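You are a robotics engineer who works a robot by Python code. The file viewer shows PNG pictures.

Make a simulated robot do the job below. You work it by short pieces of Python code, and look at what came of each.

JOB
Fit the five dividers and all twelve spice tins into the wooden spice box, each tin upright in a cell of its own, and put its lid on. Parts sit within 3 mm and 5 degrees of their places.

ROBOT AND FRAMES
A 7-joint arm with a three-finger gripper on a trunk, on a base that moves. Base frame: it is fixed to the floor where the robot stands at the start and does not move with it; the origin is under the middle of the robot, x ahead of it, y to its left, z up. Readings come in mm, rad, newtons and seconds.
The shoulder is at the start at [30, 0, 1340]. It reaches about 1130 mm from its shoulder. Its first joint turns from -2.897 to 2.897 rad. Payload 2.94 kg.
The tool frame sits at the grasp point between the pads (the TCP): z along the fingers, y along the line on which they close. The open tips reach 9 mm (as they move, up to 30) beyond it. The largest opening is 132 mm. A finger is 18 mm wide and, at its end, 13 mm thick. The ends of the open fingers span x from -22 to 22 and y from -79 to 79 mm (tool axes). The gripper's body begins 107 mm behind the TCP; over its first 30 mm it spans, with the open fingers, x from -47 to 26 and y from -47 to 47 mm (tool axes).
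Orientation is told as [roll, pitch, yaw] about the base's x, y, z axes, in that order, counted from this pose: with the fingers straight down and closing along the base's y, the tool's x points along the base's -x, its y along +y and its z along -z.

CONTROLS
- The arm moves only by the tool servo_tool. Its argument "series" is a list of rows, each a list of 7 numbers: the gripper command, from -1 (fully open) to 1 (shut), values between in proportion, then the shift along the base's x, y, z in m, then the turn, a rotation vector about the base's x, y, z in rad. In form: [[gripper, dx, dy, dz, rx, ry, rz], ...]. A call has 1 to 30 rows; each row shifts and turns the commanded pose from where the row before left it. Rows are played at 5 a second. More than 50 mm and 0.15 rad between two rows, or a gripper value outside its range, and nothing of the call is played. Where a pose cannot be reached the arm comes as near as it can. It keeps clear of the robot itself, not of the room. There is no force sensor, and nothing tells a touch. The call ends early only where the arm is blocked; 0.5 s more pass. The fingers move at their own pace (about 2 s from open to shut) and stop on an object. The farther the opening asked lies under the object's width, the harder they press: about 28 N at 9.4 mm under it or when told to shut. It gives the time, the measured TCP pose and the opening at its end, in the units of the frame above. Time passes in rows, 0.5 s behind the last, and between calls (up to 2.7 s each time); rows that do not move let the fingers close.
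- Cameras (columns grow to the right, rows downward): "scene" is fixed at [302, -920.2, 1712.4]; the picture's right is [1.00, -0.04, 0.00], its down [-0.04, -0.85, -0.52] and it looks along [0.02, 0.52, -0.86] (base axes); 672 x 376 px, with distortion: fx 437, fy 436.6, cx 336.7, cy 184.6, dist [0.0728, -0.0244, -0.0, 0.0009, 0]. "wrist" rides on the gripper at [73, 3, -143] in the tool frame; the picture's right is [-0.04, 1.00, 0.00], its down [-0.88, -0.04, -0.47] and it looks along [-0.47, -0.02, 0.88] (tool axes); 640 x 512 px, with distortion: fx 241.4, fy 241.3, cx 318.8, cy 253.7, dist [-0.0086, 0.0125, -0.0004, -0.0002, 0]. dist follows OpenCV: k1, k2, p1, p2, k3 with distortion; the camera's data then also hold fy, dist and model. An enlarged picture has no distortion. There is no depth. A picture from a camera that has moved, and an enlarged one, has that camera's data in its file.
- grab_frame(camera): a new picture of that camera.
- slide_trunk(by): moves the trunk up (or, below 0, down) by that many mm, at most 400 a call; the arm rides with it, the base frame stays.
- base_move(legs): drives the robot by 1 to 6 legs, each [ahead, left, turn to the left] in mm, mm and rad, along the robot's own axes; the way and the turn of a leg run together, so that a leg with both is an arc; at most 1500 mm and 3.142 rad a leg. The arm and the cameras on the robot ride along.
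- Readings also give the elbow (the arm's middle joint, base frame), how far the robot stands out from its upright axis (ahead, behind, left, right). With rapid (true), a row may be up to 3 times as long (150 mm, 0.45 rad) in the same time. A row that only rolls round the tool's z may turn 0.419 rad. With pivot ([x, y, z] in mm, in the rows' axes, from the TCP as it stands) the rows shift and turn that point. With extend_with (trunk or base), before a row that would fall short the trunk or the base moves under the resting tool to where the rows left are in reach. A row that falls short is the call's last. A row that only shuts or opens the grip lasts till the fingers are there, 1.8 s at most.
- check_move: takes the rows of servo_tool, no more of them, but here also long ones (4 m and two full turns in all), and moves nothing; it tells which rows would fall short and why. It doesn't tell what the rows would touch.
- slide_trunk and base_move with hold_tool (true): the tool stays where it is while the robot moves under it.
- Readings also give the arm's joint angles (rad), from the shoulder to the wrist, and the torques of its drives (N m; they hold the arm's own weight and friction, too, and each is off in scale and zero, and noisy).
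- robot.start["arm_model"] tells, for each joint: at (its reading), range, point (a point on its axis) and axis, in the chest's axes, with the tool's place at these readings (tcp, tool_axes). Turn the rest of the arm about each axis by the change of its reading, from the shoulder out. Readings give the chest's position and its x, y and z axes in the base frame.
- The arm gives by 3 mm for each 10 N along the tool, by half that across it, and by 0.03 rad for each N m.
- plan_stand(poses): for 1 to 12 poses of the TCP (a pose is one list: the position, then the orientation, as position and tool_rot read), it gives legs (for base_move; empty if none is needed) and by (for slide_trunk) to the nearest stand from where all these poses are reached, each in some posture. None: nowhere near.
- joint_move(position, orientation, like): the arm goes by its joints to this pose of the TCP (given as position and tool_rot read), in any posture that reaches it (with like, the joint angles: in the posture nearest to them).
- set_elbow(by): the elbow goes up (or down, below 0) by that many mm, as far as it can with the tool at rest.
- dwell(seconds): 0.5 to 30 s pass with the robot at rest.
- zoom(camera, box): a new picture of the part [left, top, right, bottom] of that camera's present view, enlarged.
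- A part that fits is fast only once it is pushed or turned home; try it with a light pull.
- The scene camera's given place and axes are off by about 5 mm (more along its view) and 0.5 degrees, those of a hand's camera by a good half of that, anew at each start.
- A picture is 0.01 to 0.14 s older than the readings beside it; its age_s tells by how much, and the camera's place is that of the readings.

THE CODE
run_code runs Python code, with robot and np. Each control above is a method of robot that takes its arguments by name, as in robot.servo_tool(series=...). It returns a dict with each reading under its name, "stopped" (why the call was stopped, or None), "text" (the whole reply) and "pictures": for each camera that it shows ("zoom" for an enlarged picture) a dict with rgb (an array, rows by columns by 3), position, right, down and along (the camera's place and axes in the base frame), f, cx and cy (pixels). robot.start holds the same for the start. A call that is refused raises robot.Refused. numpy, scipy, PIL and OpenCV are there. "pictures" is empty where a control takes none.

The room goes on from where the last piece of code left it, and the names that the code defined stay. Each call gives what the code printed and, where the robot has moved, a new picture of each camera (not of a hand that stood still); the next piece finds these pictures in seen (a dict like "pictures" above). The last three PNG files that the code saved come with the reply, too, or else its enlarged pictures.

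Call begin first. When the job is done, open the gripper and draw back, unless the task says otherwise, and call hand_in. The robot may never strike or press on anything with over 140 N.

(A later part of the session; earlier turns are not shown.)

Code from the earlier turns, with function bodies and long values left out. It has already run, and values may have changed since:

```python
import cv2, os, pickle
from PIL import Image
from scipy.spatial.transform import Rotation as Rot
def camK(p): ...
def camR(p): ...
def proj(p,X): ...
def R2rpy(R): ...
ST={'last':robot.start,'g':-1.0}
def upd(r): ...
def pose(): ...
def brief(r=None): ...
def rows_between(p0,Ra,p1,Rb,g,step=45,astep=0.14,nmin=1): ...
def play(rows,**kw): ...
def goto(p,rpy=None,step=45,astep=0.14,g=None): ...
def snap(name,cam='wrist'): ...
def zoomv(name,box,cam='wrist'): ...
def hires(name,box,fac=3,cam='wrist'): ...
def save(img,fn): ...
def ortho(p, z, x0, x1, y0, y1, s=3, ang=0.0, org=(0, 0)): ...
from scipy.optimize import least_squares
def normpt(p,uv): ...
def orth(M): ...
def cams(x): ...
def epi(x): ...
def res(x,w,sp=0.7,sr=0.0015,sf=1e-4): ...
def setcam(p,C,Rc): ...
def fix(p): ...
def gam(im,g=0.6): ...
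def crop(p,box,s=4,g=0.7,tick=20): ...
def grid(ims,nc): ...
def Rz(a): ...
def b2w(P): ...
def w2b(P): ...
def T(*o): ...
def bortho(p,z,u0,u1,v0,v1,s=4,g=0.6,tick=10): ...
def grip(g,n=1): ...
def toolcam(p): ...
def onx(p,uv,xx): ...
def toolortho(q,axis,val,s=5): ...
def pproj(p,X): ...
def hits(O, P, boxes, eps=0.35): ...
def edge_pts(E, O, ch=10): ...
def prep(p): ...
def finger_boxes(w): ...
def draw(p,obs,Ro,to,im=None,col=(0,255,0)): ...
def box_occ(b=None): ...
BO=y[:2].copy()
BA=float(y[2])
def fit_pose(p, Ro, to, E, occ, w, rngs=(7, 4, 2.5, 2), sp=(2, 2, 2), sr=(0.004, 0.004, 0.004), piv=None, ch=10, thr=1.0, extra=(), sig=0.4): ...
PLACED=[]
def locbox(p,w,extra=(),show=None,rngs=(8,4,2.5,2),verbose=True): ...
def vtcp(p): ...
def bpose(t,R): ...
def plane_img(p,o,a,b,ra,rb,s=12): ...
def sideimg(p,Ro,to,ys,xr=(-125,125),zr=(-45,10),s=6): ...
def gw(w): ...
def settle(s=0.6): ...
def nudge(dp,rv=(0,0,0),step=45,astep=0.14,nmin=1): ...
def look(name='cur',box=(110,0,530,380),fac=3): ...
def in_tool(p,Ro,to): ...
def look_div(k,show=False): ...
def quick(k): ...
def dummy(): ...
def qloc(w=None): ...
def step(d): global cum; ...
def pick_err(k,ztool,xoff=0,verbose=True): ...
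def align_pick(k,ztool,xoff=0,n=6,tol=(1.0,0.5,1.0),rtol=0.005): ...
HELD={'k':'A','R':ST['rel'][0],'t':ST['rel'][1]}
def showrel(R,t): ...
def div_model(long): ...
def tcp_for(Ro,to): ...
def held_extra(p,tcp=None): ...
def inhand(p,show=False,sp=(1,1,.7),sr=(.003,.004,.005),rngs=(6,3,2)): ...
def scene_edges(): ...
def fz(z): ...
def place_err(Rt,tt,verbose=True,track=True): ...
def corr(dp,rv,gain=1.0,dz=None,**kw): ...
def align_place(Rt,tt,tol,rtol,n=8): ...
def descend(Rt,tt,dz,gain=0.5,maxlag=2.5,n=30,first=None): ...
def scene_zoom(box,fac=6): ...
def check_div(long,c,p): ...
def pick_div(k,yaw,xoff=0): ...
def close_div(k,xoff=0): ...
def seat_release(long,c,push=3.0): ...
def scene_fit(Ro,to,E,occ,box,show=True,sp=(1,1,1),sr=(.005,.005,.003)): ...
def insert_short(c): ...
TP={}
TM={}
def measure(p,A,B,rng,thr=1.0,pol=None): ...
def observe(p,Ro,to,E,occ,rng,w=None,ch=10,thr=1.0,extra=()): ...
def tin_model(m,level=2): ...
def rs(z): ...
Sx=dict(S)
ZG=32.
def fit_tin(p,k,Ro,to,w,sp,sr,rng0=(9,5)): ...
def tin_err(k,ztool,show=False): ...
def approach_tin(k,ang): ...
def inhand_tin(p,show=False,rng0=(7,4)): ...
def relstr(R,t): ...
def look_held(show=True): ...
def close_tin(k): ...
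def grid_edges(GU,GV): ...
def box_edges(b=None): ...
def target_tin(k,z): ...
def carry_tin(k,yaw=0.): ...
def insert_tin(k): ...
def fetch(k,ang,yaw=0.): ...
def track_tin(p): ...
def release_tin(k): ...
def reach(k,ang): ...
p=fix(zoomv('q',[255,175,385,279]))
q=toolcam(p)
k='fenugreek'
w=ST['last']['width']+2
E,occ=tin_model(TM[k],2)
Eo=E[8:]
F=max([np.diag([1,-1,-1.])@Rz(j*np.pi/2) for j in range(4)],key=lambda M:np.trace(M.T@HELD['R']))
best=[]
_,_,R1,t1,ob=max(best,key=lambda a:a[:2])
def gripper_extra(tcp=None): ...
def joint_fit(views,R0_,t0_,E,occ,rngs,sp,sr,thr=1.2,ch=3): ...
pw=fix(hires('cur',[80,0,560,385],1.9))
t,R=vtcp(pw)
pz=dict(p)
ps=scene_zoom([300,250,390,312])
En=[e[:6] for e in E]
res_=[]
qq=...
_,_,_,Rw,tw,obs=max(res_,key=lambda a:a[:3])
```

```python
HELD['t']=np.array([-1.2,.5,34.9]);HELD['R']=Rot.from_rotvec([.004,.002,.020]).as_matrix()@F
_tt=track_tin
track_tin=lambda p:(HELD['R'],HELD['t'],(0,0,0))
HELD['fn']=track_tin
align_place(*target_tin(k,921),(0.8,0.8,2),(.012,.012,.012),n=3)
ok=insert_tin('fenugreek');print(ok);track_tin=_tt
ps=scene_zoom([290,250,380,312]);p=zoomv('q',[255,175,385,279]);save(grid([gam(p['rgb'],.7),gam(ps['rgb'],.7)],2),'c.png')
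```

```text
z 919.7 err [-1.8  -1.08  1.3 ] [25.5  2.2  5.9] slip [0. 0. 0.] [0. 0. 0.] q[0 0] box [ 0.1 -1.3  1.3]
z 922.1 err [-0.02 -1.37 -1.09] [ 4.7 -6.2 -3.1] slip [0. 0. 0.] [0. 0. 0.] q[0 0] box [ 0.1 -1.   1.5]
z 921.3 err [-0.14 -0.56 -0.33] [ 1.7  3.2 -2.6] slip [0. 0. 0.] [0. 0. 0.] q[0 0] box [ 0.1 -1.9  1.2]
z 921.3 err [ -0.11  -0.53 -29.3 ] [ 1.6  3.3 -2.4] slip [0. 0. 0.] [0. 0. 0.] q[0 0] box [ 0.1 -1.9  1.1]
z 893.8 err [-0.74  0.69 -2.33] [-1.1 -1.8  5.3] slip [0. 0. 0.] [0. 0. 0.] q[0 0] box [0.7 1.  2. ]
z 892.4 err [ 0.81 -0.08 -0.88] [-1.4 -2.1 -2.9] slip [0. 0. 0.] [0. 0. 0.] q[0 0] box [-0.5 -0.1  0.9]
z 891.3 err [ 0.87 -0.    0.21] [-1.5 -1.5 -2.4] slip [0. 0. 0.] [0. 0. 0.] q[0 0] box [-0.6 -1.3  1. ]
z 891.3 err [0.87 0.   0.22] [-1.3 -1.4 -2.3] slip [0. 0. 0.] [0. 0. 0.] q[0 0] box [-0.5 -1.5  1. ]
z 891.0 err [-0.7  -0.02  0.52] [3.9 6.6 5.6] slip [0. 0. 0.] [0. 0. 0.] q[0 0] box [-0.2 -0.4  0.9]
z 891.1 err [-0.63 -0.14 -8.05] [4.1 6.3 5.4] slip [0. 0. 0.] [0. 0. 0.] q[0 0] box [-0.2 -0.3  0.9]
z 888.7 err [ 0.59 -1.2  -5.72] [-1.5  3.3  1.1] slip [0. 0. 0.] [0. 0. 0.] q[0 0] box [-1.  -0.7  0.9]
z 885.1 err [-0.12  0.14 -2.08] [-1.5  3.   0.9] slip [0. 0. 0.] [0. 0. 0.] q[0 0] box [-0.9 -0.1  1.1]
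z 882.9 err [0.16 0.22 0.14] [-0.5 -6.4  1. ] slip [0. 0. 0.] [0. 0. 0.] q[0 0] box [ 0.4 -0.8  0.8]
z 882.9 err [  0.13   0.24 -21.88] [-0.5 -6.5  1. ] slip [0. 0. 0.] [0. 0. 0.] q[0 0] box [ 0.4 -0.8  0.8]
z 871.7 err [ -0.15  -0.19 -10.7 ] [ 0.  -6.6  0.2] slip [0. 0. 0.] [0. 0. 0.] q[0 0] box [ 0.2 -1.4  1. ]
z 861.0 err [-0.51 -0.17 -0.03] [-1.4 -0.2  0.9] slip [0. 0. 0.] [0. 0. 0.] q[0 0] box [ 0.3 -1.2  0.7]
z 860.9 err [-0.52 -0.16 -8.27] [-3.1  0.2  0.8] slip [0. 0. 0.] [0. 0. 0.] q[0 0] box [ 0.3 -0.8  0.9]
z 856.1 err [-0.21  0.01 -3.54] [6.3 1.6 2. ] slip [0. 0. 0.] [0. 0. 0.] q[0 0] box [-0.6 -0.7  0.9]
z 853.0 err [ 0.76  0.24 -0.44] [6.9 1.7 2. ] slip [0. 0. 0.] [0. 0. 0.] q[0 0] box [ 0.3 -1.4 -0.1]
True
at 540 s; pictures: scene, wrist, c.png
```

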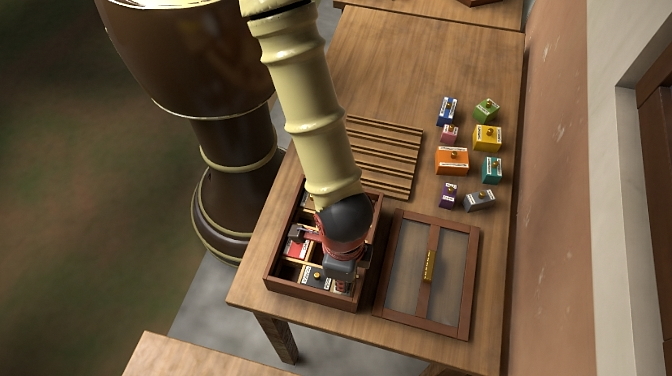

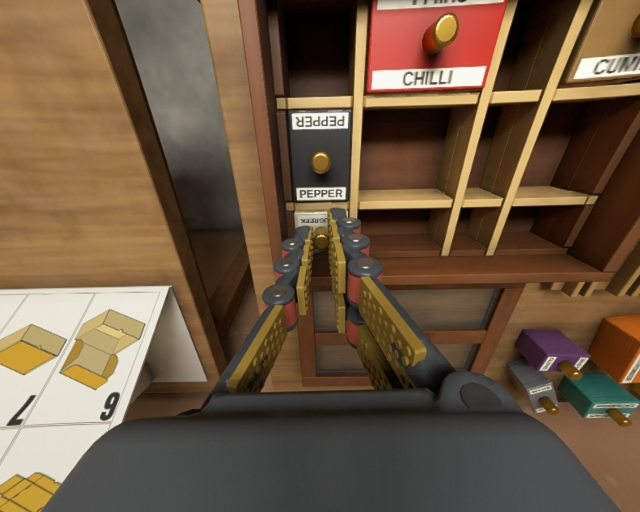

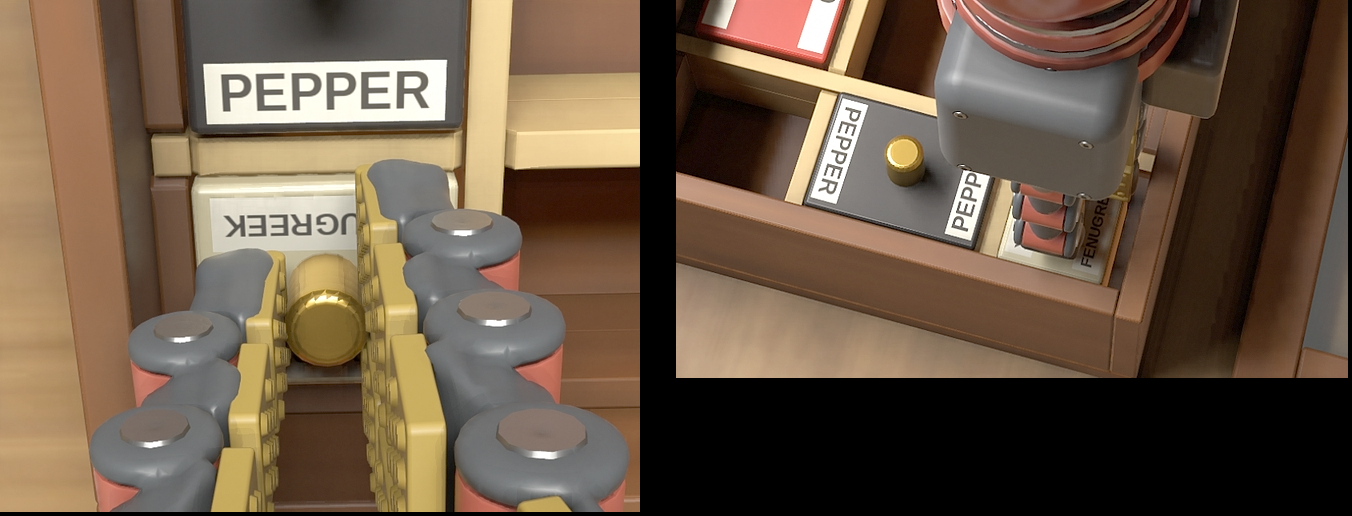

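```python
def approach_tin(k,ang):
    Ro,to=TP[k];yaw=BA+np.radians(ang)
    goto(to+[0,0,130],[0,0,yaw],g=gw(25));goto(to+[0,0,58],[0,0,yaw])
    dp,rv,q=tin_err(k,55);assert np.abs(dp[:2]).max()<6 and q[1]>0.8
    nudge(dp+[0,0,-55+ZG+1.5],rv,step=12)
    for i in range(6):
        dp,rv,q=tin_err(k,ZG,True);assert q[1]>0.8
        if (np.abs(dp@pose()[1])<(.7,.8,1.)).all() and np.abs(rv).max()<0.009:break
        if i<5:nudge(dp*.7,rv*.7)
    assert np.abs(dp).max()<1.5
def fetch(k,ang,yaw=0.):
    assert reach(k,ang)
    approach_tin(k,ang);q=close_tin(k)
    assert 9<ST['last']['width']<13 and q[1]>0.8 and abs(HELD['t'][2]-ZG)<2.5 and abs(HELD['t'][1]-.8)<.6 and abs(HELD['t'][0])<1.3
    carry_tin(k,yaw)
release_tin('fenugreek')
fetch('curry',-79.5)
ok=insert_tin('curry');print(ok)
```

```text
curry every row is in reach
err(tool) [0.34 0.12 3.44] [-1.2 -1.2 -2.7] [  0.06   0.92 103.  ]
err(tool) [0.28 0.31 2.65] [-1.  -0.  -2.5] [ 0.08  0.93 94.  ]
err(tool) [-0.01  0.71  2.38] [ 5.6 -2.6  6.1] [ 0.08  0.93 94.  ]
err(tool) [-0.81 -0.31  1.02] [-4.6 -0.8 -2.8] [ 0.08  0.92 92.  ]
err(tool) [0.59 0.16 0.55] [ 4.   4.9 -2.8] [ 0.08  0.93 94.  ]
held (array([ 0.18,  0.86, 32.44]), array([0.3, 5.4, 9.8])) [ 0.1   0.99 89.  ] w 11.1
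held (array([ 0.1 ,  0.69, 32.69]), array([-18.9,   4.5,   5.6])) [ 0.12  0.9  88.  ] w 11.1
held (array([ 0.09,  0.87, 32.64]), array([-2.2,  7.2,  9.7])) [ 0.11  0.95 91.  ] w 11.1
z 925.4 err [ -0.39  -3.04 -30.41] [18.8 -3.9  2.4] slip [ 0.07 -0.1   0.07] [-0.   4.  -0.7] q[0.07 0.98] box [-0.8 -0.8  0.5]
z 924.9 err [  0.2   -0.05 -32.93] [-2.  -5.  -4.4] slip [ 0.11 -0.1  -0.03] [-0.4  3.1 -0.7] q[0.06 0.96] box [-0.6 -0.1 -0.4]
z 893.4 err [ 0.17  0.74 -1.92] [ 5.7 -1.9  2.6] slip [ 0.11 -0.11 -0.07] [ 0.5  2.7 -0.3] q[0.07 0.96] box [-0.4 -0.3  0.2]
z 892.5 err [-0.53 -0.75 -0.99] [-5.8  3.3  2.7] slip [ 0.15 -0.14 -0.19] [ 0.2  2.5 -0. ] q[0.08 0.91] box [-1.5 -1.4  1.4]
z 892.1 err [ 0.19 -0.33 -0.61] [ 2.4  2.9 -6.2] slip [ 0.11 -0.1  -0.06] [ 0.7  2.8 -0. ] q[0.07 0.94] box [-1.   0.1  0.8]
z 892.2 err [ 0.28 -0.37 -9.17] [ 2.4  3.4 -6.2] slip [ 0.11 -0.1  -0.06] [ 0.6  2.8 -0.1] q[0.07 0.94] box [-1.   0.1  0.7]
z 887.8 err [-0.03  0.42 -4.83] [2.4 3.5 5.2] slip [ 0.1  -0.1  -0.06] [1.  2.5 0. ] q[0.07 0.92] box [ 0.5 -0.3  1.2]
z 884.2 err [ 0.13 -0.06 -1.16] [ 3.9  3.3 -3.4] slip [ 0.13 -0.11 -0.25] [ 0.2 -0.5  0.1] q[0.14 0.96] box [-0.8 -1.5  2. ]
z 883.8 err [ 0.08 -0.24 -0.8 ] [5.3 1.8 5.3] slip [ 0.08 -0.1  -0.12] [ 0.5 -1.1  0.2] q[0.12 0.94] box [-1.3 -2.5 -0.2]
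z 882.8 err [-0.18  0.22  0.2 ] [-5.2 -0.5 -0.1] slip [ 0.07 -0.09 -0.08] [-0.  -1.1 -0.1] q[0.11 0.97] box [-0.2 -0.8  2. ]
z 883.0 err [ -0.01   0.   -21.96] [-3.9 -0.6  0.4] slip [ 0.08 -0.08 -0.11] [ 0.8 -0.8  0.2] q[0.08 0.96] box [-0.2 -0.9  2. ]
z 871.9 err [ -0.12   0.16 -10.86] [ 1.1 -0.4 -1.2] slip [ 0.08 -0.01 -0.07] [-0.1  0.  -0.6] q[0.07 0.95] box [-0.6 -3.   0.3]
z 861.2 err [-0.91  0.06 -0.15] [-0.5 -1.  -0.6] slip [ 0.14 -0.07 -0.23] [0.2 0.6 0.1] q[0.1  0.98] box [-1.7 -3.   0.7]
z 861.2 err [-0.94  0.07 -8.6 ] [-0.5 -0.9 -0.6] slip [ 0.14 -0.07 -0.24] [0.2 0.5 0.1] q[0.1  0.98] box [-1.7 -3.   0.7]
z 857.5 err [ 0.07  0.44 -4.91] [-4.6  2.1 -2.3] slip [ 0.17 -0.05 -0.36] [0.1 0.  0.1] q[0.11 0.96] box [ 0.2 -0.8  0.5]
z 852.8 err [ 0.39 -0.73 -0.2 ] [-5.3  1.6 -2.9] slip [ 0.13 -0.07 -0.23] [ 0.1  0.5 -0.5] q[0.06 1.  ] box [ 0.9 -0.6  0.4]
True
at 583 s; pictures: scene, wrist, c.png
```

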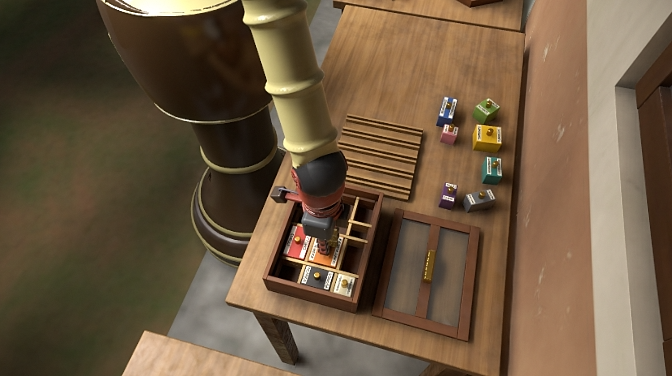

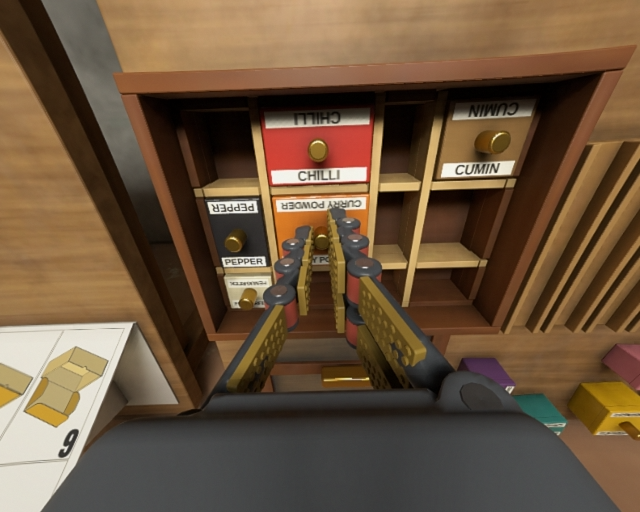

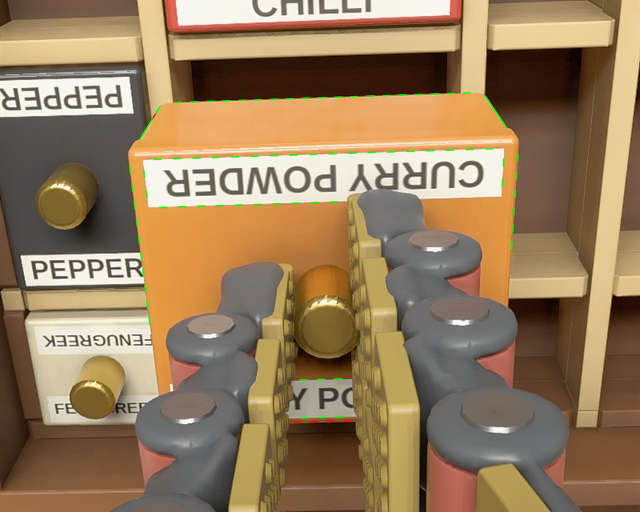

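```python
release_tin('curry')
fetch('nutmeg',-3.0)
def scene_check(k):
    place_err(*target_tin(k,920));Ro,to=ST['obj'];c=proj(Sx,to-[0,0,20])
    ps=scene_zoom([c[0]-45,c[1]-30,c[0]+45,c[1]+30]);E,occ=tin_model(TM[k],2)
    R1,t1,ob,q=fit_pose(ps,Ro,to,E,occ,None,rngs=(4,2.5,2),sp=(1,1,.5),sr=(.006,.006,.01),ch=3,extra=gripper_extra(ST['vt']))
    print('scene delta',np.round((t1-to)@Rz(BA),2),np.round(Rot.from_matrix(R1@Ro.T).as_rotvec()@Rz(BA)*1000,1),np.round(q,2))
    a=np.array(Image.open('c.png'));b=draw(ps,ob,R1,t1);b=cv2.resize(b[60:318,186:486],None,fx=2,fy=2,interpolation=cv2.INTER_CUBIC);save(grid([a,b],2),'c.png')
scene_check('nutmeg')
```

```text
nutmeg every row is in reach
err(tool) [-1.87  1.14  2.64] [-0.1  1.6  5.8] [ 0.08  1.   57.  ]
err(tool) [-0.46  0.12  1.42] [ 0.  -1.8 -3.3] [ 0.07  0.9  48.  ]
err(tool) [-1.49  0.22  1.46] [-2.8 -1.2 -3.1] [ 0.05  0.93 46.  ]
err(tool) [-0.29 -0.28  0.82] [ 0.2 -2.3  6.2] [ 0.06  0.92 48.  ]
held (array([ 0.39,  0.98, 29.87]), array([ -1.5, -63.8, -25. ])) [ 0.06  0.78 18.  ] w 11.2
held (array([ 0.83,  1.14, 28.01]), array([  -3. , -106.8,  -24.1])) [ 0.12  1.   13.  ] w 11.2
Traceback (most recent call last):
  File "code64", line 3, in <module>
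    fetch('nutmeg',-3.0)
    ~~~~~^^^^^^^^^^^^^^^
  File "code63", line 15, in fetch
    assert 9<ST['last']['width']<13 and q[1]>0.8 and abs(HELD['t'][2]-ZG)<2.5 and abs(HELD['t'][1]-.8)<.6 and abs(HELD['t'][0])<1.3
           ^^^^^^^^^^^^^^^^^^^^^^^^^^^^^^^^^^^^^^^^^^^^^^^^^^^^^^^^^^^^^^^^^^^^^^^^^^^^^^^^^^^^^^^^^^^^^^^^^^^^^^^^^^^^^^^^^^^^^^^^
AssertionError
at 603 s; pictures: scene, wrist, c.png
```

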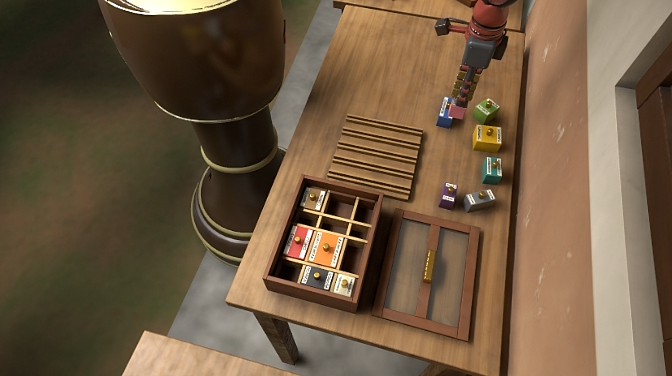

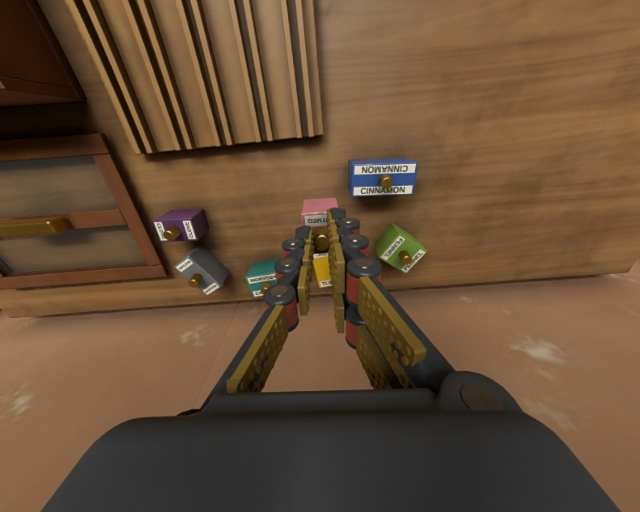

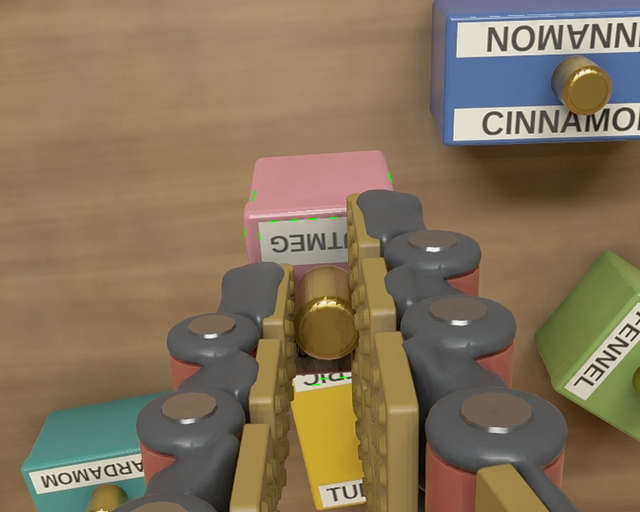

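```python
def inhand_tin(p,show=False,rng0=None):
    q=toolcam(p);k=HELD['k'];E,occ=tin_model(TM[k],2);w=ST['last']['width']+2;best=None
    F=max([np.diag([1,-1,-1.])@Rz(j*np.pi/2) for j in range(4)],key=lambda M:np.trace(M.T@HELD['R']))
    for a in(-.06,-.03,0,.03,.06):
        for dz in(0,1.2):
            R1,t1,ob,qq=fit_pose(q,F@Rz(a),np.array([0,.85,HELD['z0']+dz]),E,occ,w,rngs=(5,3,2),sp=(.5,.3,.7),sr=(.006,.006,.03),ch=3,thr=1.2)
            sc=qq[1]*qq[2]-10*qq[0]
            if best is None or sc>best[0]:best=(sc,R1,t1,ob,qq)
    _,R1,t1,ob,qq=best
    if show: save(draw(q,ob,R1,t1),'c.png')
    return R1,t1,qq
def close_tin(k):
    HELD.clear();m=TM[k]
    HELD.update(k=k,R=ST['rel'][0],t=ST['rel'][1],z0=ST['rel'][1][2]-.3,fn=track_tin,occ=[([-m['a'],-m['b'],-m['H']],[m['a'],m['b'],0])])
    grip(gw(17),2);grip(gw(10),2);grip(1.0,3);look_held()
    nudge([0,0,12],step=6);nudge([0,0,88],step=25);return look_held()
HELD['z0']=32.4;HELD['fn']=track_tin
look_held();carry_tin('nutmeg');scene_check('nutmeg')
```

```text
held (array([-0.15,  0.86, 32.5 ]), array([  6.8,   5.1, -22.6])) [ 0.05  1.   34.  ] w 11.2
held (array([-0.23,  0.82, 32.79]), array([  4.1,   8. , -23.6])) [ 0.07  0.97 33.  ] w 11.2
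z 925.0 err [  0.21  -0.73 -29.97] [ 4.7 -6.  -5.9] slip [ 0.13 -0.03 -0.05] [ 0.2  2.5 -1.9] q[0.09 1.  ] box [-0.9 -1.5 -0.2]
Traceback (most recent call last):
  File "code65", line 19, in <module>
    look_held();carry_tin('nutmeg');scene_check('nutmeg')
                                    ^^^^^^^^^^^
NameError: name 'scene_check' is not defined
at 609 s; pictures: scene, wrist, c.png
```

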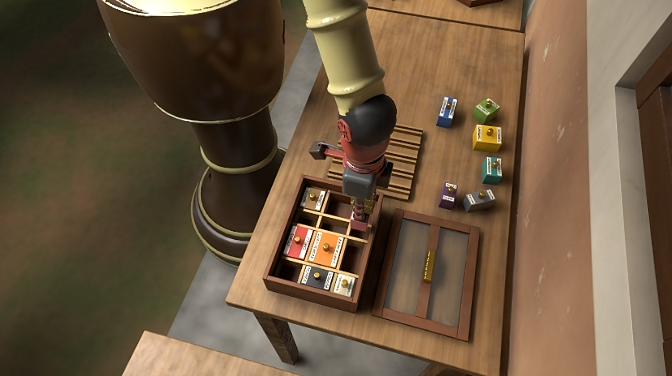

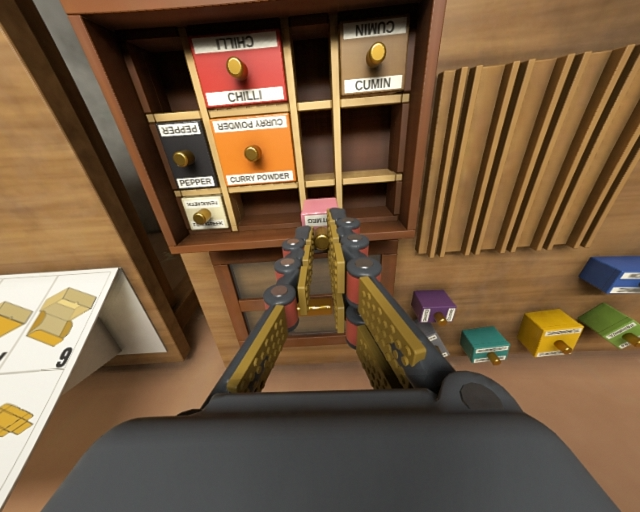

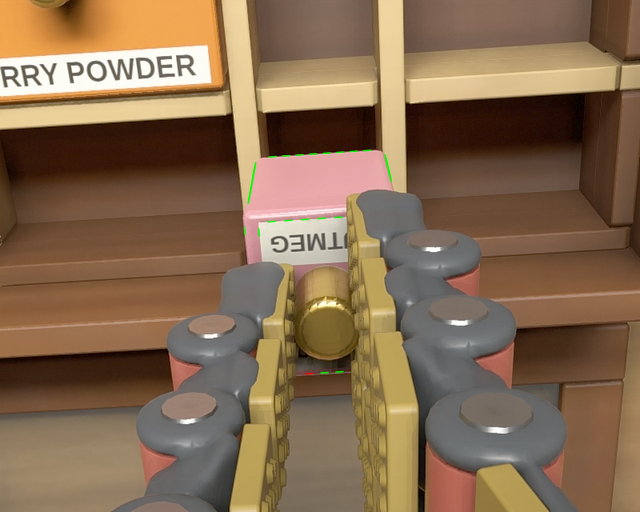

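```python
def track_tin(p):
    q=toolcam(p);t,R=vtcp(p);ex=[(R.T@Rz(BA),R.T@(np.r_[BO,0]-t),box_occ()+PLACED)]
    k=HELD['k'];w=ST['last']['width']+2;kw=dict(sp=(.4,.4,.3),sr=(.003,.003,.005),ch=3.5,extra=ex)
    R1,t1,ob,qq=fit_pose(q,HELD['R'],HELD['t'],*tin_model(TM[k],2),w,rngs=(2.5,1.5),thr=1.2,**kw)
    return R1,t1,qq
ok=insert_tin('nutmeg');print(ok);dummy();os.remove('c.png')
```

```text
z 925.0 err [ -0.31   0.32 -33.  ] [1.2 0.6 3.8] slip [ 0.12 -0.02 -0.09] [-0.2  2.6 -0.9] q[0.07 1.  ] box [ 1.  -1.4  0.6]
z 892.6 err [ 0.13  0.04 -1.07] [-0.5 -2.2 -4.4] slip [ 0.08 -0.    0.02] [ 0.3  2.3 -0.9] q[0.15 0.93] box [-0.2 -1.3  0. ]
z 892.7 err [ 0.21 -0.   -9.68] [-0.5 -2.1 -4.3] slip [ 0.08 -0.01  0.01] [ 0.3  2.4 -0.9] q[0.15 0.93] box [-0.3 -1.3  0. ]
z 889.5 err [ 0.03 -0.63 -6.48] [ 0.6 -1.6 -4.1] slip [ 0.08 -0.08  0.01] [ 1.4  2.4 -0.9] q[0.14 0.93] box [-0.4 -1.3  0.2]
z 887.2 err [-0.26  0.23 -4.23] [-1.2 -2.5  4.7] slip [ 0.06 -0.01  0.02] [ 0.4  1.8 -0.9] q[0.08 0.93] box [-0.2 -1.  -0.1]
z 883.1 err [-0.16 -0.55 -0.05] [1.7 2.4 4.3] slip [-0.01 -0.13  0.06] [ 1.3 -0.4 -0.6] q[0.15 0.9 ] box [ 0.9 -1.7 -0.4]
z 882.9 err [ -0.14  -0.58 -21.92] [2.7 3.3 4.2] slip [-0.01 -0.13  0.07] [ 1.3 -0.4 -0.5] q[0.15 0.9 ] box [ 1.1 -1.9 -0.2]
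z 872.1 err [ -0.16  -0.17 -11.06] [-6.   4.5 -2.8] slip [ 0.04 -0.07 -0.08] [ 0.3 -0.4  0. ] q[0.12 1.  ] box [ 0.4 -1.7  0.4]
z 860.1 err [-0.68 -0.64  0.85] [-6.2  5.1 -2.9] slip [ 0.03 -0.03 -0.  ] [-0.  -0.1 -0. ] q[0.07 0.9 ] box [ 0.5 -0.9 -0.1]
z 860.2 err [-0.65 -0.68 -7.56] [-6.2  4.6 -3.1] slip [ 0.03 -0.03  0.02] [-0.   0.1 -0.1] q[0.05 0.8 ] box [ 0.4 -0.9 -0.1]
z 856.8 err [-0.38 -0.43 -4.23] [1.9 1.6 1.1] slip [ 0.02 -0.04 -0.04] [-0.  -0.4  0.2] q[0.07 1.  ] box [ 0.  -0.4  0.9]
z 852.1 err [ 0.36 -0.13  0.45] [2.  1.3 0.7] slip [ 0.02 -0.06 -0.07] [-0.  -0.6  0. ] q[0.07 1.  ] box [-1.  -1.2 -0.3]
True
at 621 s; pictures: scene, wrist, z.png
```

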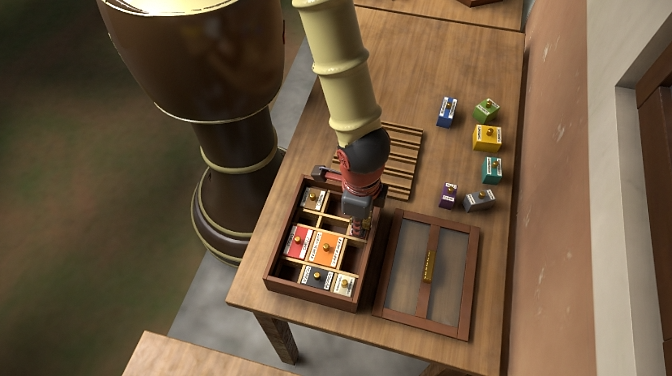

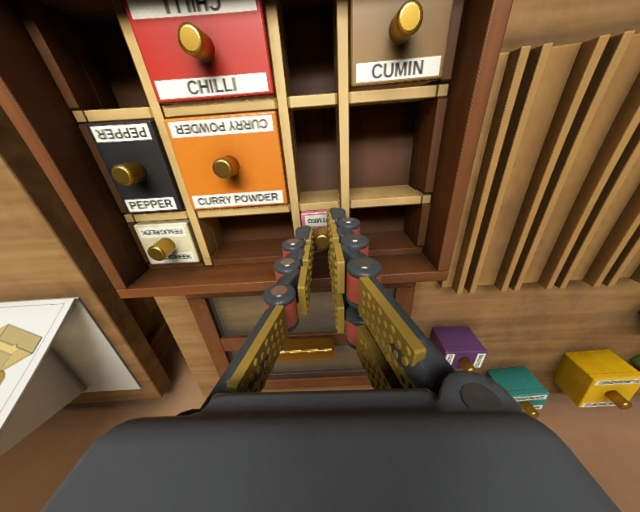

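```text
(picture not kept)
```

```python
release_tin('nutmeg')
fetch('clove',-92.3)
ok=insert_tin('clove');print(ok)
```

```text
clove every row is in reach
err(tool) [-0.78 -1.01  1.32] [ 3.1 -2.1  2.8] [ 0.09  0.82 72.  ]
err(tool) [-0.15  0.9   2.01] [ 2.3 -1.3  1.5] [ 0.08  0.88 52.  ]
err(tool) [-0.31  0.95  0.01] [ 2.9 -0.7  1.6] [ 0.08  0.9  52.  ]
err(tool) [-0.31  0.96  0.03] [ 2.9 -0.7  1.4] [ 0.08  0.9  52.  ]
err(tool) [ 0.41 -0.08  0.35] [-4.1 -1.5 -3. ] [ 0.09  0.91 57.  ]
held (array([ 0.08,  0.87, 31.83]), array([ 0.5,  2.2, 22.9])) [ 0.16  0.9  48.  ] w 11.4
held (array([-0.04,  0.83, 32.17]), array([-0.2,  1.2, 23.1])) [ 0.23  0.96 48.  ] w 11.4
held (array([-0.1 ,  0.87, 32.37]), array([ 0.5,  4.9, 21.6])) [ 0.1  1.  46. ] w 10.8
z 924.0 err [ -1.08  -0.51 -29.  ] [-0.9 -3.9 -3.4] slip [ 0.08 -0.09  0.04] [-0.   2.3 -0.7] q[0.12 0.92] box [-0.6 -2.2 -0.1]
z 924.1 err [ -0.72   0.91 -32.11] [ 3.6  6.  -3.8] slip [ 0.09 -0.11  0.01] [-0.7  2.3 -0.6] q[0.14 0.92] box [-0.3 -0.8  0.8]
z 892.9 err [-0.24 -0.5  -1.35] [1.3 4.7 2.2] slip [ 0.04 -0.11 -0.09] [ 0.1 -2.3 -0.2] q[0.19 0.95] box [-0.1 -0.6  0.3]
z 892.9 err [-0.29 -0.49 -9.94] [1.4 4.7 2.6] slip [ 0.03 -0.12 -0.07] [ 0.1 -2.3 -0. ] q[0.16 0.95] box [-0.1 -0.6  0.3]
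z 890.1 err [-0.53  0.29 -7.13] [1.1 3.3 2.8] slip [ 0.04 -0.11 -0.07] [-0.4 -1.6  0.1] q[0.17 0.92] box [ 1.1 -0.2  1.3]
z 886.2 err [-0.26  0.29 -3.22] [2.8 1.7 2.8] slip [ 0.1  -0.08 -0.12] [-0.4  0.2 -0.2] q[0.15 0.77] box [-1.1  0.1  0.8]
z 883.6 err [-0.04  0.14 -0.65] [1.2 2.5 2.4] slip [ 0.1  -0.09 -0.13] [-0.3  0.2 -0.3] q[0.16 0.79] box [ 0.1 -0.9  0.7]
z 883.7 err [-0.05  0.15 -0.65] [1.  2.4 2.3] slip [ 0.1  -0.09 -0.13] [-0.4  0.2 -0.2] q[0.15 0.79] box [ 0.1 -0.8  0.7]
z 882.7 err [0.28 0.46 0.29] [-2.  -5.5 -6. ] slip [ 0.09 -0.1  -0.11] [-0.   0.1 -0.4] q[0.1  0.81] box [-0.2 -1.2  0.6]
z 882.8 err [  0.29   0.47 -21.76] [-1.9 -5.5 -6. ] slip [ 0.09 -0.1  -0.1 ] [ 0.   0.1 -0.4] q[0.1  0.81] box [-0.3 -1.2  0.6]
z 871.1 err [  0.24  -0.45 -10.07] [-2.4 -6.5  4.4] slip [ 0.06 -0.12 -0.04] [ 0.1 -0.3 -0. ] q[0.14 0.85] box [-0.5 -1.  -0.3]
z 860.1 err [ 0.08 -0.19  0.9 ] [4.5 0.8 5.4] slip [ 0.1  -0.11 -0.05] [ 0.  -0.4 -0. ] q[0.11 0.83] box [-0.9 -1.7 -0.3]
z 860.2 err [ 0.15 -0.27 -7.56] [4.7 0.8 5.4] slip [ 0.1  -0.1  -0.04] [ 0.  -0.4 -0. ] q[0.11 0.78] box [-1.  -1.7 -0.4]
z 856.0 err [ 0.04  0.51 -3.38] [ 4.5  1.  -3.1] slip [ 0.01 -0.12 -0.07] [-0.  -0.6  0.7] q[0.2  0.94] box [-0.7 -1.9  0.5]
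z 852.9 err [ 0.17  0.08 -0.26] [-4.4 -0.6 -3.2] slip [ 0.08 -0.03 -0.04] [-0.1 -0.5 -0.1] q[0.15 0.78] box [-0.8 -1.8  0.7]
True
at 661 s; pictures: scene, wrist, c.png
```

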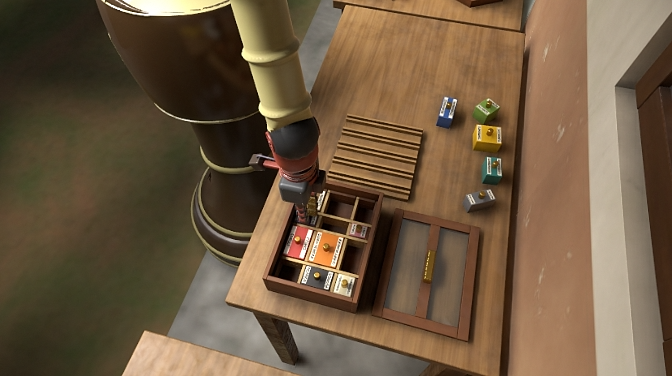

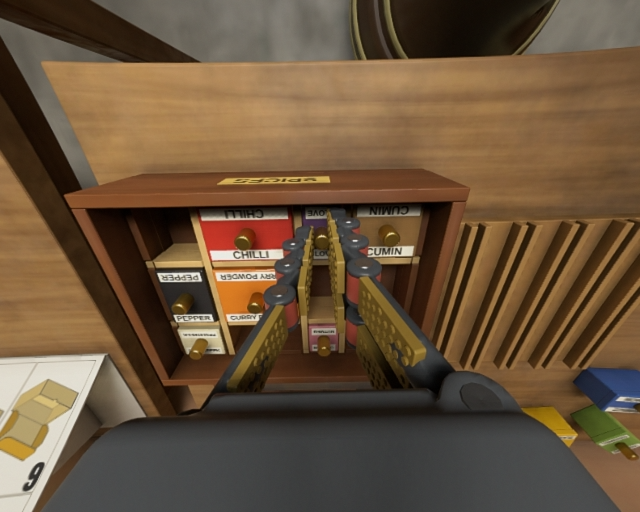

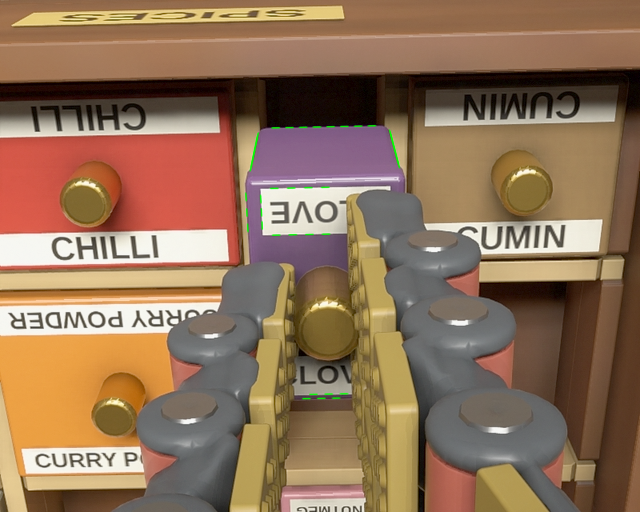

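```python
release_tin('clove')
fetch('mustard',30.1)
ok=insert_tin('mustard');print(ok)
```

```text
mustard every row is in reach
err(tool) [ 1.34 -2.2   1.64] [ 2.2 -0.8  1.1] [ 0.1   0.98 83.  ]
err(tool) [-0.4   0.44  2.53] [ 2.3 -2.2  1.3] [ 0.12  0.98 66.  ]
err(tool) [ 0.16 -0.37  0.95] [ 2.2 -1.8  1.2] [ 0.11  0.98 66.  ]
held (array([-0.02,  0.95, 32.36]), array([  2.2,   2.6, -17.7])) [ 0.1   0.96 57.  ] w 11.0
held (array([ 0.03,  0.85, 32.2 ]), array([  0. ,   3.5, -16.3])) [ 0.08  1.   58.  ] w 11.0
held (array([ 0.03,  0.9 , 32.21]), array([ -0.5,   4.9, -17.2])) [ 0.19  0.91 56.  ] w 10.8
z 924.5 err [ -1.78  -1.74 -29.52] [ 6.2 -1.1 -0.9] slip [ 0.09 -0.07  0.  ] [-0.1  1.3 -0.8] q[0.2  0.85] box [-0.4 -1.9  0.1]
z 924.6 err [  0.59   0.56 -32.63] [-2.5 -5.1 -0.6] slip [ 0.1  -0.04 -0.02] [-0.1  1.5 -0.7] q[0.19 0.94] box [ 0.4 -1.4  0.3]
z 892.4 err [-0.08  0.69 -0.91] [2.3 0.7 1.9] slip [ 0.12 -0.01 -0.07] [ 0.2  1.7 -0.8] q[0.16 0.96] box [-0.2 -2.2  0.3]
z 892.5 err [-0.17  0.55 -1.  ] [2.  0.5 2. ] slip [ 0.12 -0.01 -0.08] [ 0.2  1.8 -0.7] q[0.16 0.94] box [-0.2 -2.1  0.3]
z 892.5 err [-0.15  0.59 -9.53] [1.8 0.5 2. ] slip [ 0.13 -0.03 -0.09] [ 0.   1.9 -0.7] q[0.15 0.94] box [-0.2 -2.1  0.3]
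z 890.6 err [ 0.77  0.81 -7.59] [ 0.6  0.8 -6.2] slip [ 0.09  0.   -0.03] [ 0.1  0.3 -0.3] q[0.14 0.98] box [-0.1 -1.8 -0.2]
z 886.0 err [ 0.09  0.42 -3.  ] [3.2 5.6 2.5] slip [ 0.06 -0.08  0.  ] [-1.1 -0.6  0.1] q[0.12 0.95] box [-0.1 -3.2  1.9]
z 884.8 err [-0.15  0.49 -1.76] [-0.   1.3  2.9] slip [ 0.06 -0.08  0.01] [-1.2 -0.8  0.2] q[0.14 0.97] box [-0.6 -2.2  0.3]
z 881.6 err [ 0.17 -0.02  1.36] [-0.3 -1.8 -3.1] slip [ 0.09 -0.14 -0.05] [-0.3 -0.2  0.2] q[0.14 0.95] box [ 0.6 -2.6  0.8]
z 881.6 err [  0.2   -0.04 -20.63] [ 0.3 -1.4 -3. ] slip [ 0.08 -0.14 -0.03] [-0.1 -0.4  0.1] q[0.13 0.95] box [ 0.7 -2.6  0.8]
z 869.8 err [ 1.01  0.28 -8.81] [-7.2 -2.1 -2. ] slip [ 0.1  -0.09 -0.09] [-0.5 -0.3  0.3] q[0.16 0.93] box [-0.6 -1.6  0.2]
z 862.4 err [-0.38 -0.04 -1.38] [-6.1 -1.4 -2.6] slip [ 0.09 -0.08 -0.07] [ 0.1 -0.4 -0.1] q[0.17 0.89] box [ 0.3 -0.8 -0.1]
z 860.4 err [-0.35  0.23  0.62] [ 1.3 -0.4 -2.7] slip [ 0.08 -0.2  -0.05] [ 0.1 -0.5 -0.4] q[0.24 0.92] box [-0.8 -1.4  0.5]
z 860.4 err [-0.38  0.17 -7.8 ] [ 1.5 -0.5 -2.8] slip [ 0.08 -0.15 -0.05] [ 0.2 -0.6 -0.3] q[0.18 0.93] box [-0.9 -1.3  0.5]
z 856.0 err [-0.31 -0.16 -3.39] [ 1.4  0.4 -3.1] slip [0.07 0.03 0.01] [-0.2 -0.7 -0.6] q[0.18 0.89] box [-0.3 -1.5  1. ]
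z 852.9 err [ 0.7   0.05 -0.34] [ 0.9 -0.6  5.4] slip [ 0.07 -0.04  0.01] [-0.  -0.7 -0.7] q[0.07 1.  ] box [-1.  -1.1  0.2]
True
at 701 s; pictures: scene, wrist, c.png
```

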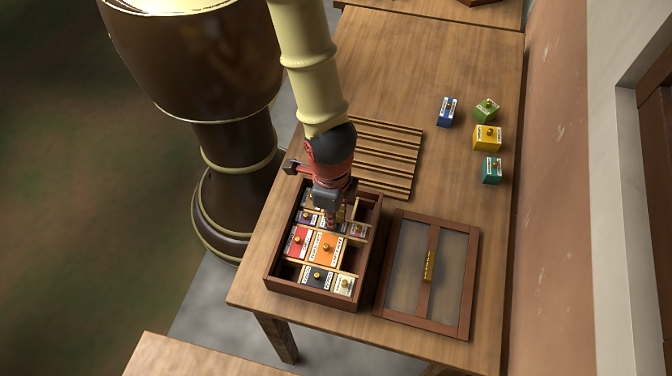

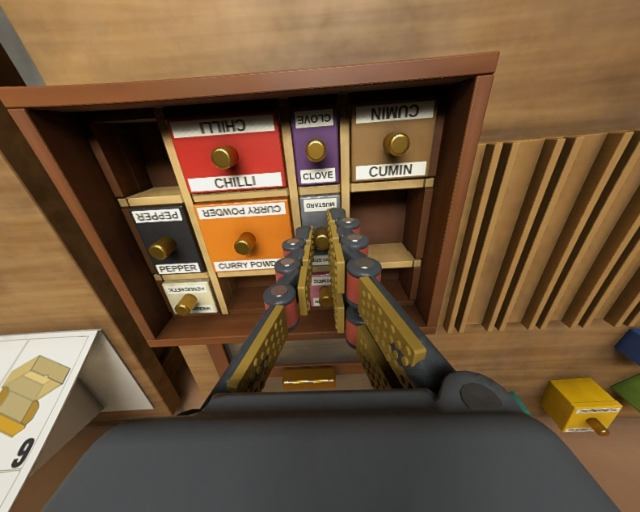

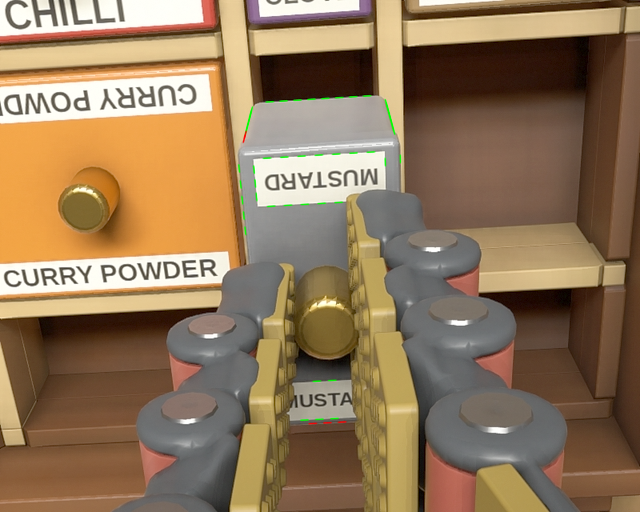

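```python
release_tin('mustard')
fetch('cardamom',6.1)
ok=insert_tin('cardamom');print(ok)
```

```text
cardamom every row is in reach
err(tool) [ 2.64 -0.43  4.44] [ 1.3 -4.3  3.1] [ 0.06  1.   70.  ]
err(tool) [-2.93  0.6   0.32] [-3.5  5.  -6.2] [ 0.05  0.98 47.  ]
err(tool) [-1.13 -0.08 -0.08] [ 1.4  0.6 -0.2] [ 0.04  0.96 50.  ]
err(tool) [-0.84 -0.15 -0.3 ] [ 1.4  0.7 -0.3] [ 0.06  0.92 51.  ]
err(tool) [ 0.53  0.56 -0.42] [ 1.  -0.  -0.2] [ 0.05  0.96 51.  ]
held (array([ 0.01,  0.79, 32.32]), array([-1.6,  0.4, 80.2])) [ 0.04  1.   47.  ] w 11.6
held (array([ 0.08,  0.87, 32.1 ]), array([-1.5,  0.1, 79.9])) [ 0.03  1.   47.  ] w 11.6
held (array([-0.01,  0.81, 32.4 ]), array([-4.3,  3.1, 80.1])) [ 0.06  1.   46.  ] w 11.6
z 924.3 err [  0.29  -1.64 -29.25] [-0.5 -3.  -0.7] slip [0.07 0.02 0.02] [-1.   2.9 -0.4] q[0.11 1.  ] box [-0.3 -2.   0.9]
z 924.3 err [  0.23  -0.32 -32.32] [-0.2 -2.8 -0.9] slip [ 0.08 -0.01  0.01] [-0.8  2.8 -0.6] q[0.1  0.97] box [-0.4 -1.9  1.4]
z 893.5 err [ 1.25  0.87 -2.03] [-3.6 -2.  -1.1] slip [ 0.07  0.08 -0.03] [-0.6  2.6 -0.7] q[0.08 0.95] box [-0.7 -0.8  0.9]
z 891.8 err [-1.21  0.17 -0.3 ] [ 1.4  6.8 -1.1] slip [ 0.08  0.06 -0.07] [-1.   2.9 -0.8] q[0.1  0.92] box [-1.2 -0.8  1.4]
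z 891.9 err [-0.11  0.13 -0.38] [ 3.1 -3.2 -1.3] slip [ 0.08  0.06 -0.05] [-0.9  3.  -0.9] q[0.1  0.95] box [-0.6 -0.1  1.1]
z 891.8 err [-0.15  0.08 -8.83] [ 3.6 -3.4 -1. ] slip [ 0.08  0.12 -0.05] [-0.6  3.1 -0.7] q[0.09 0.95] box [-0.6 -0.1  1.1]
z 888.8 err [-0.16  0.12 -5.81] [ 3.2 -3.2 -0.8] slip [ 0.07  0.01 -0.03] [-0.6  2.6 -0.5] q[0.09 0.95] box [-0.5 -0.5  1.9]
z 885.7 err [-0.4   0.02 -2.74] [1.6 5.6 7.2] slip [ 0.05 -0.02 -0.02] [-0.   1.4 -1.2] q[0.06 0.95] box [-1.2 -0.4  0.7]
z 882.6 err [0.04 0.43 0.35] [-0.3  6.1 -1. ] slip [ 0.    0.04 -0.  ] [-0.8 -0.4 -0.6] q[0.13 0.9 ] box [-0.7 -0.6  1. ]
z 882.7 err [  0.08   0.38 -21.67] [-0.6  6.3 -1. ] slip [-0.01  0.05  0.01] [-0.9 -0.7 -0.6] q[0.12 0.86] box [-0.8 -0.6  1.1]
z 871.8 err [  0.54  -0.18 -10.78] [-1.1  4.1 -0.4] slip [ 0.01 -0.05 -0.06] [ 0.  -0.5  0.3] q[0.06 0.89] box [-0.5 -1.   1.7]
z 863.4 err [ 0.28  0.4  -2.42] [-7.6 -0.2  2.2] slip [ 0.03 -0.21 -0.1 ] [ 0.  -0.6  0.6] q[0.09 1.  ] box [ 0.6 -0.2 -0.8]
LAG 3.5303772337259716
False
at 739 s; pictures: scene, wrist, c.png
```

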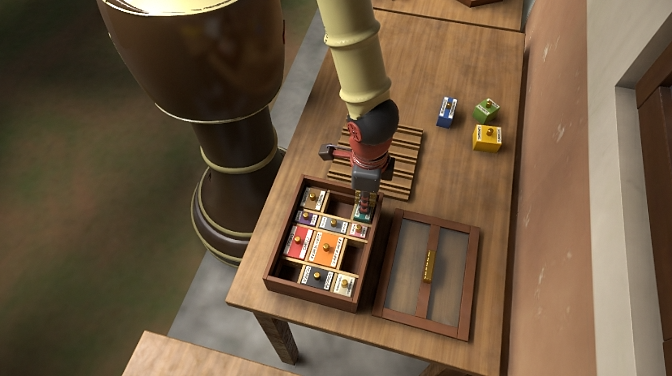

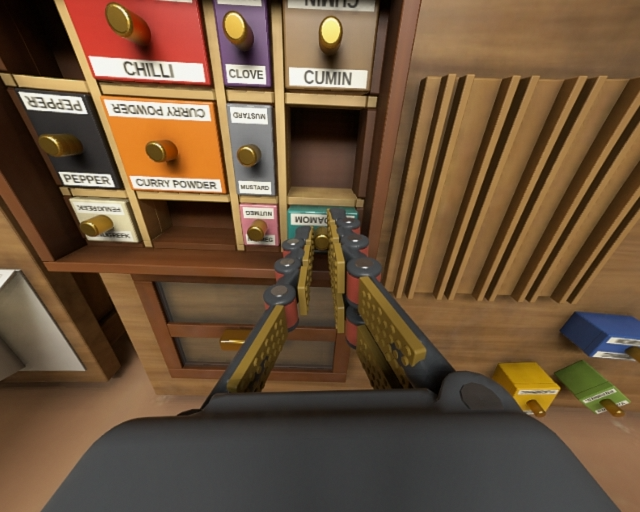

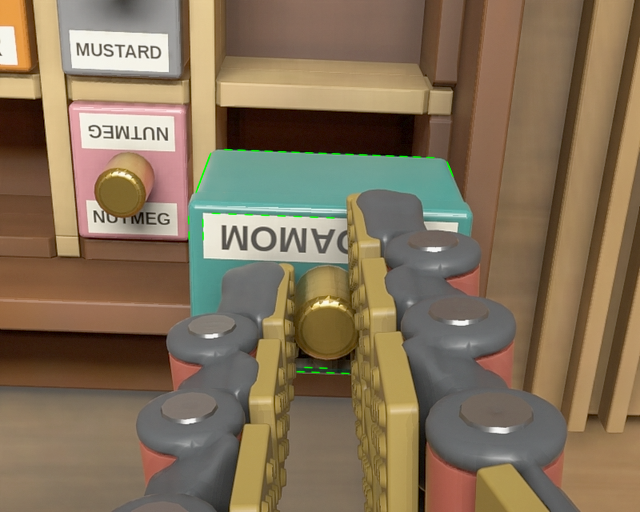

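```python
print(ST['last']['joint torques'],ST['last']['position'])
ps=scene_zoom([335,170,400,235]);save(cv2.resize(gam(ps['rgb'],.7),None,fx=1.5,fy=1.5,interpolation=cv2.INTER_CUBIC),'c.png')
dp,rv=place_err(*target_tin('cardamom',852.6));corr(dp,rv,0.3,dz=-2.5);dp,rv=place_err(*target_tin('cardamom',852.6));print(ST['last']['joint torques'],ST['last']['position'])
```

```text
[-0.25, -39.58, -16.22, -10.29, -0.01, 0.16, -0.24] [376.1, -460.9, 894.1]
z 863.2 err [  0.51   0.15 -10.59] [-6.4  0.7  0.6] slip [ 0.03 -0.21 -0.1 ] [ 0.  -0.6  0.6] q[0.09 1.  ] box [ 1.  -0.6 -0.5]
z 857.9 err [-0.3  -0.86 -5.3 ] [-2.   1.3  0.7] slip [-0.01  0.06 -0.11] [-0.1 -0.9  1.2] q[0.09 1.  ] box [-1.4 -0.7  1.4]
[0.41, -38.32, -16.64, -9.11, -0.15, 0.29, -0.18] [375.1, -461.5, 889.5]
at 740 s; pictures: scene, wrist, c.png
```

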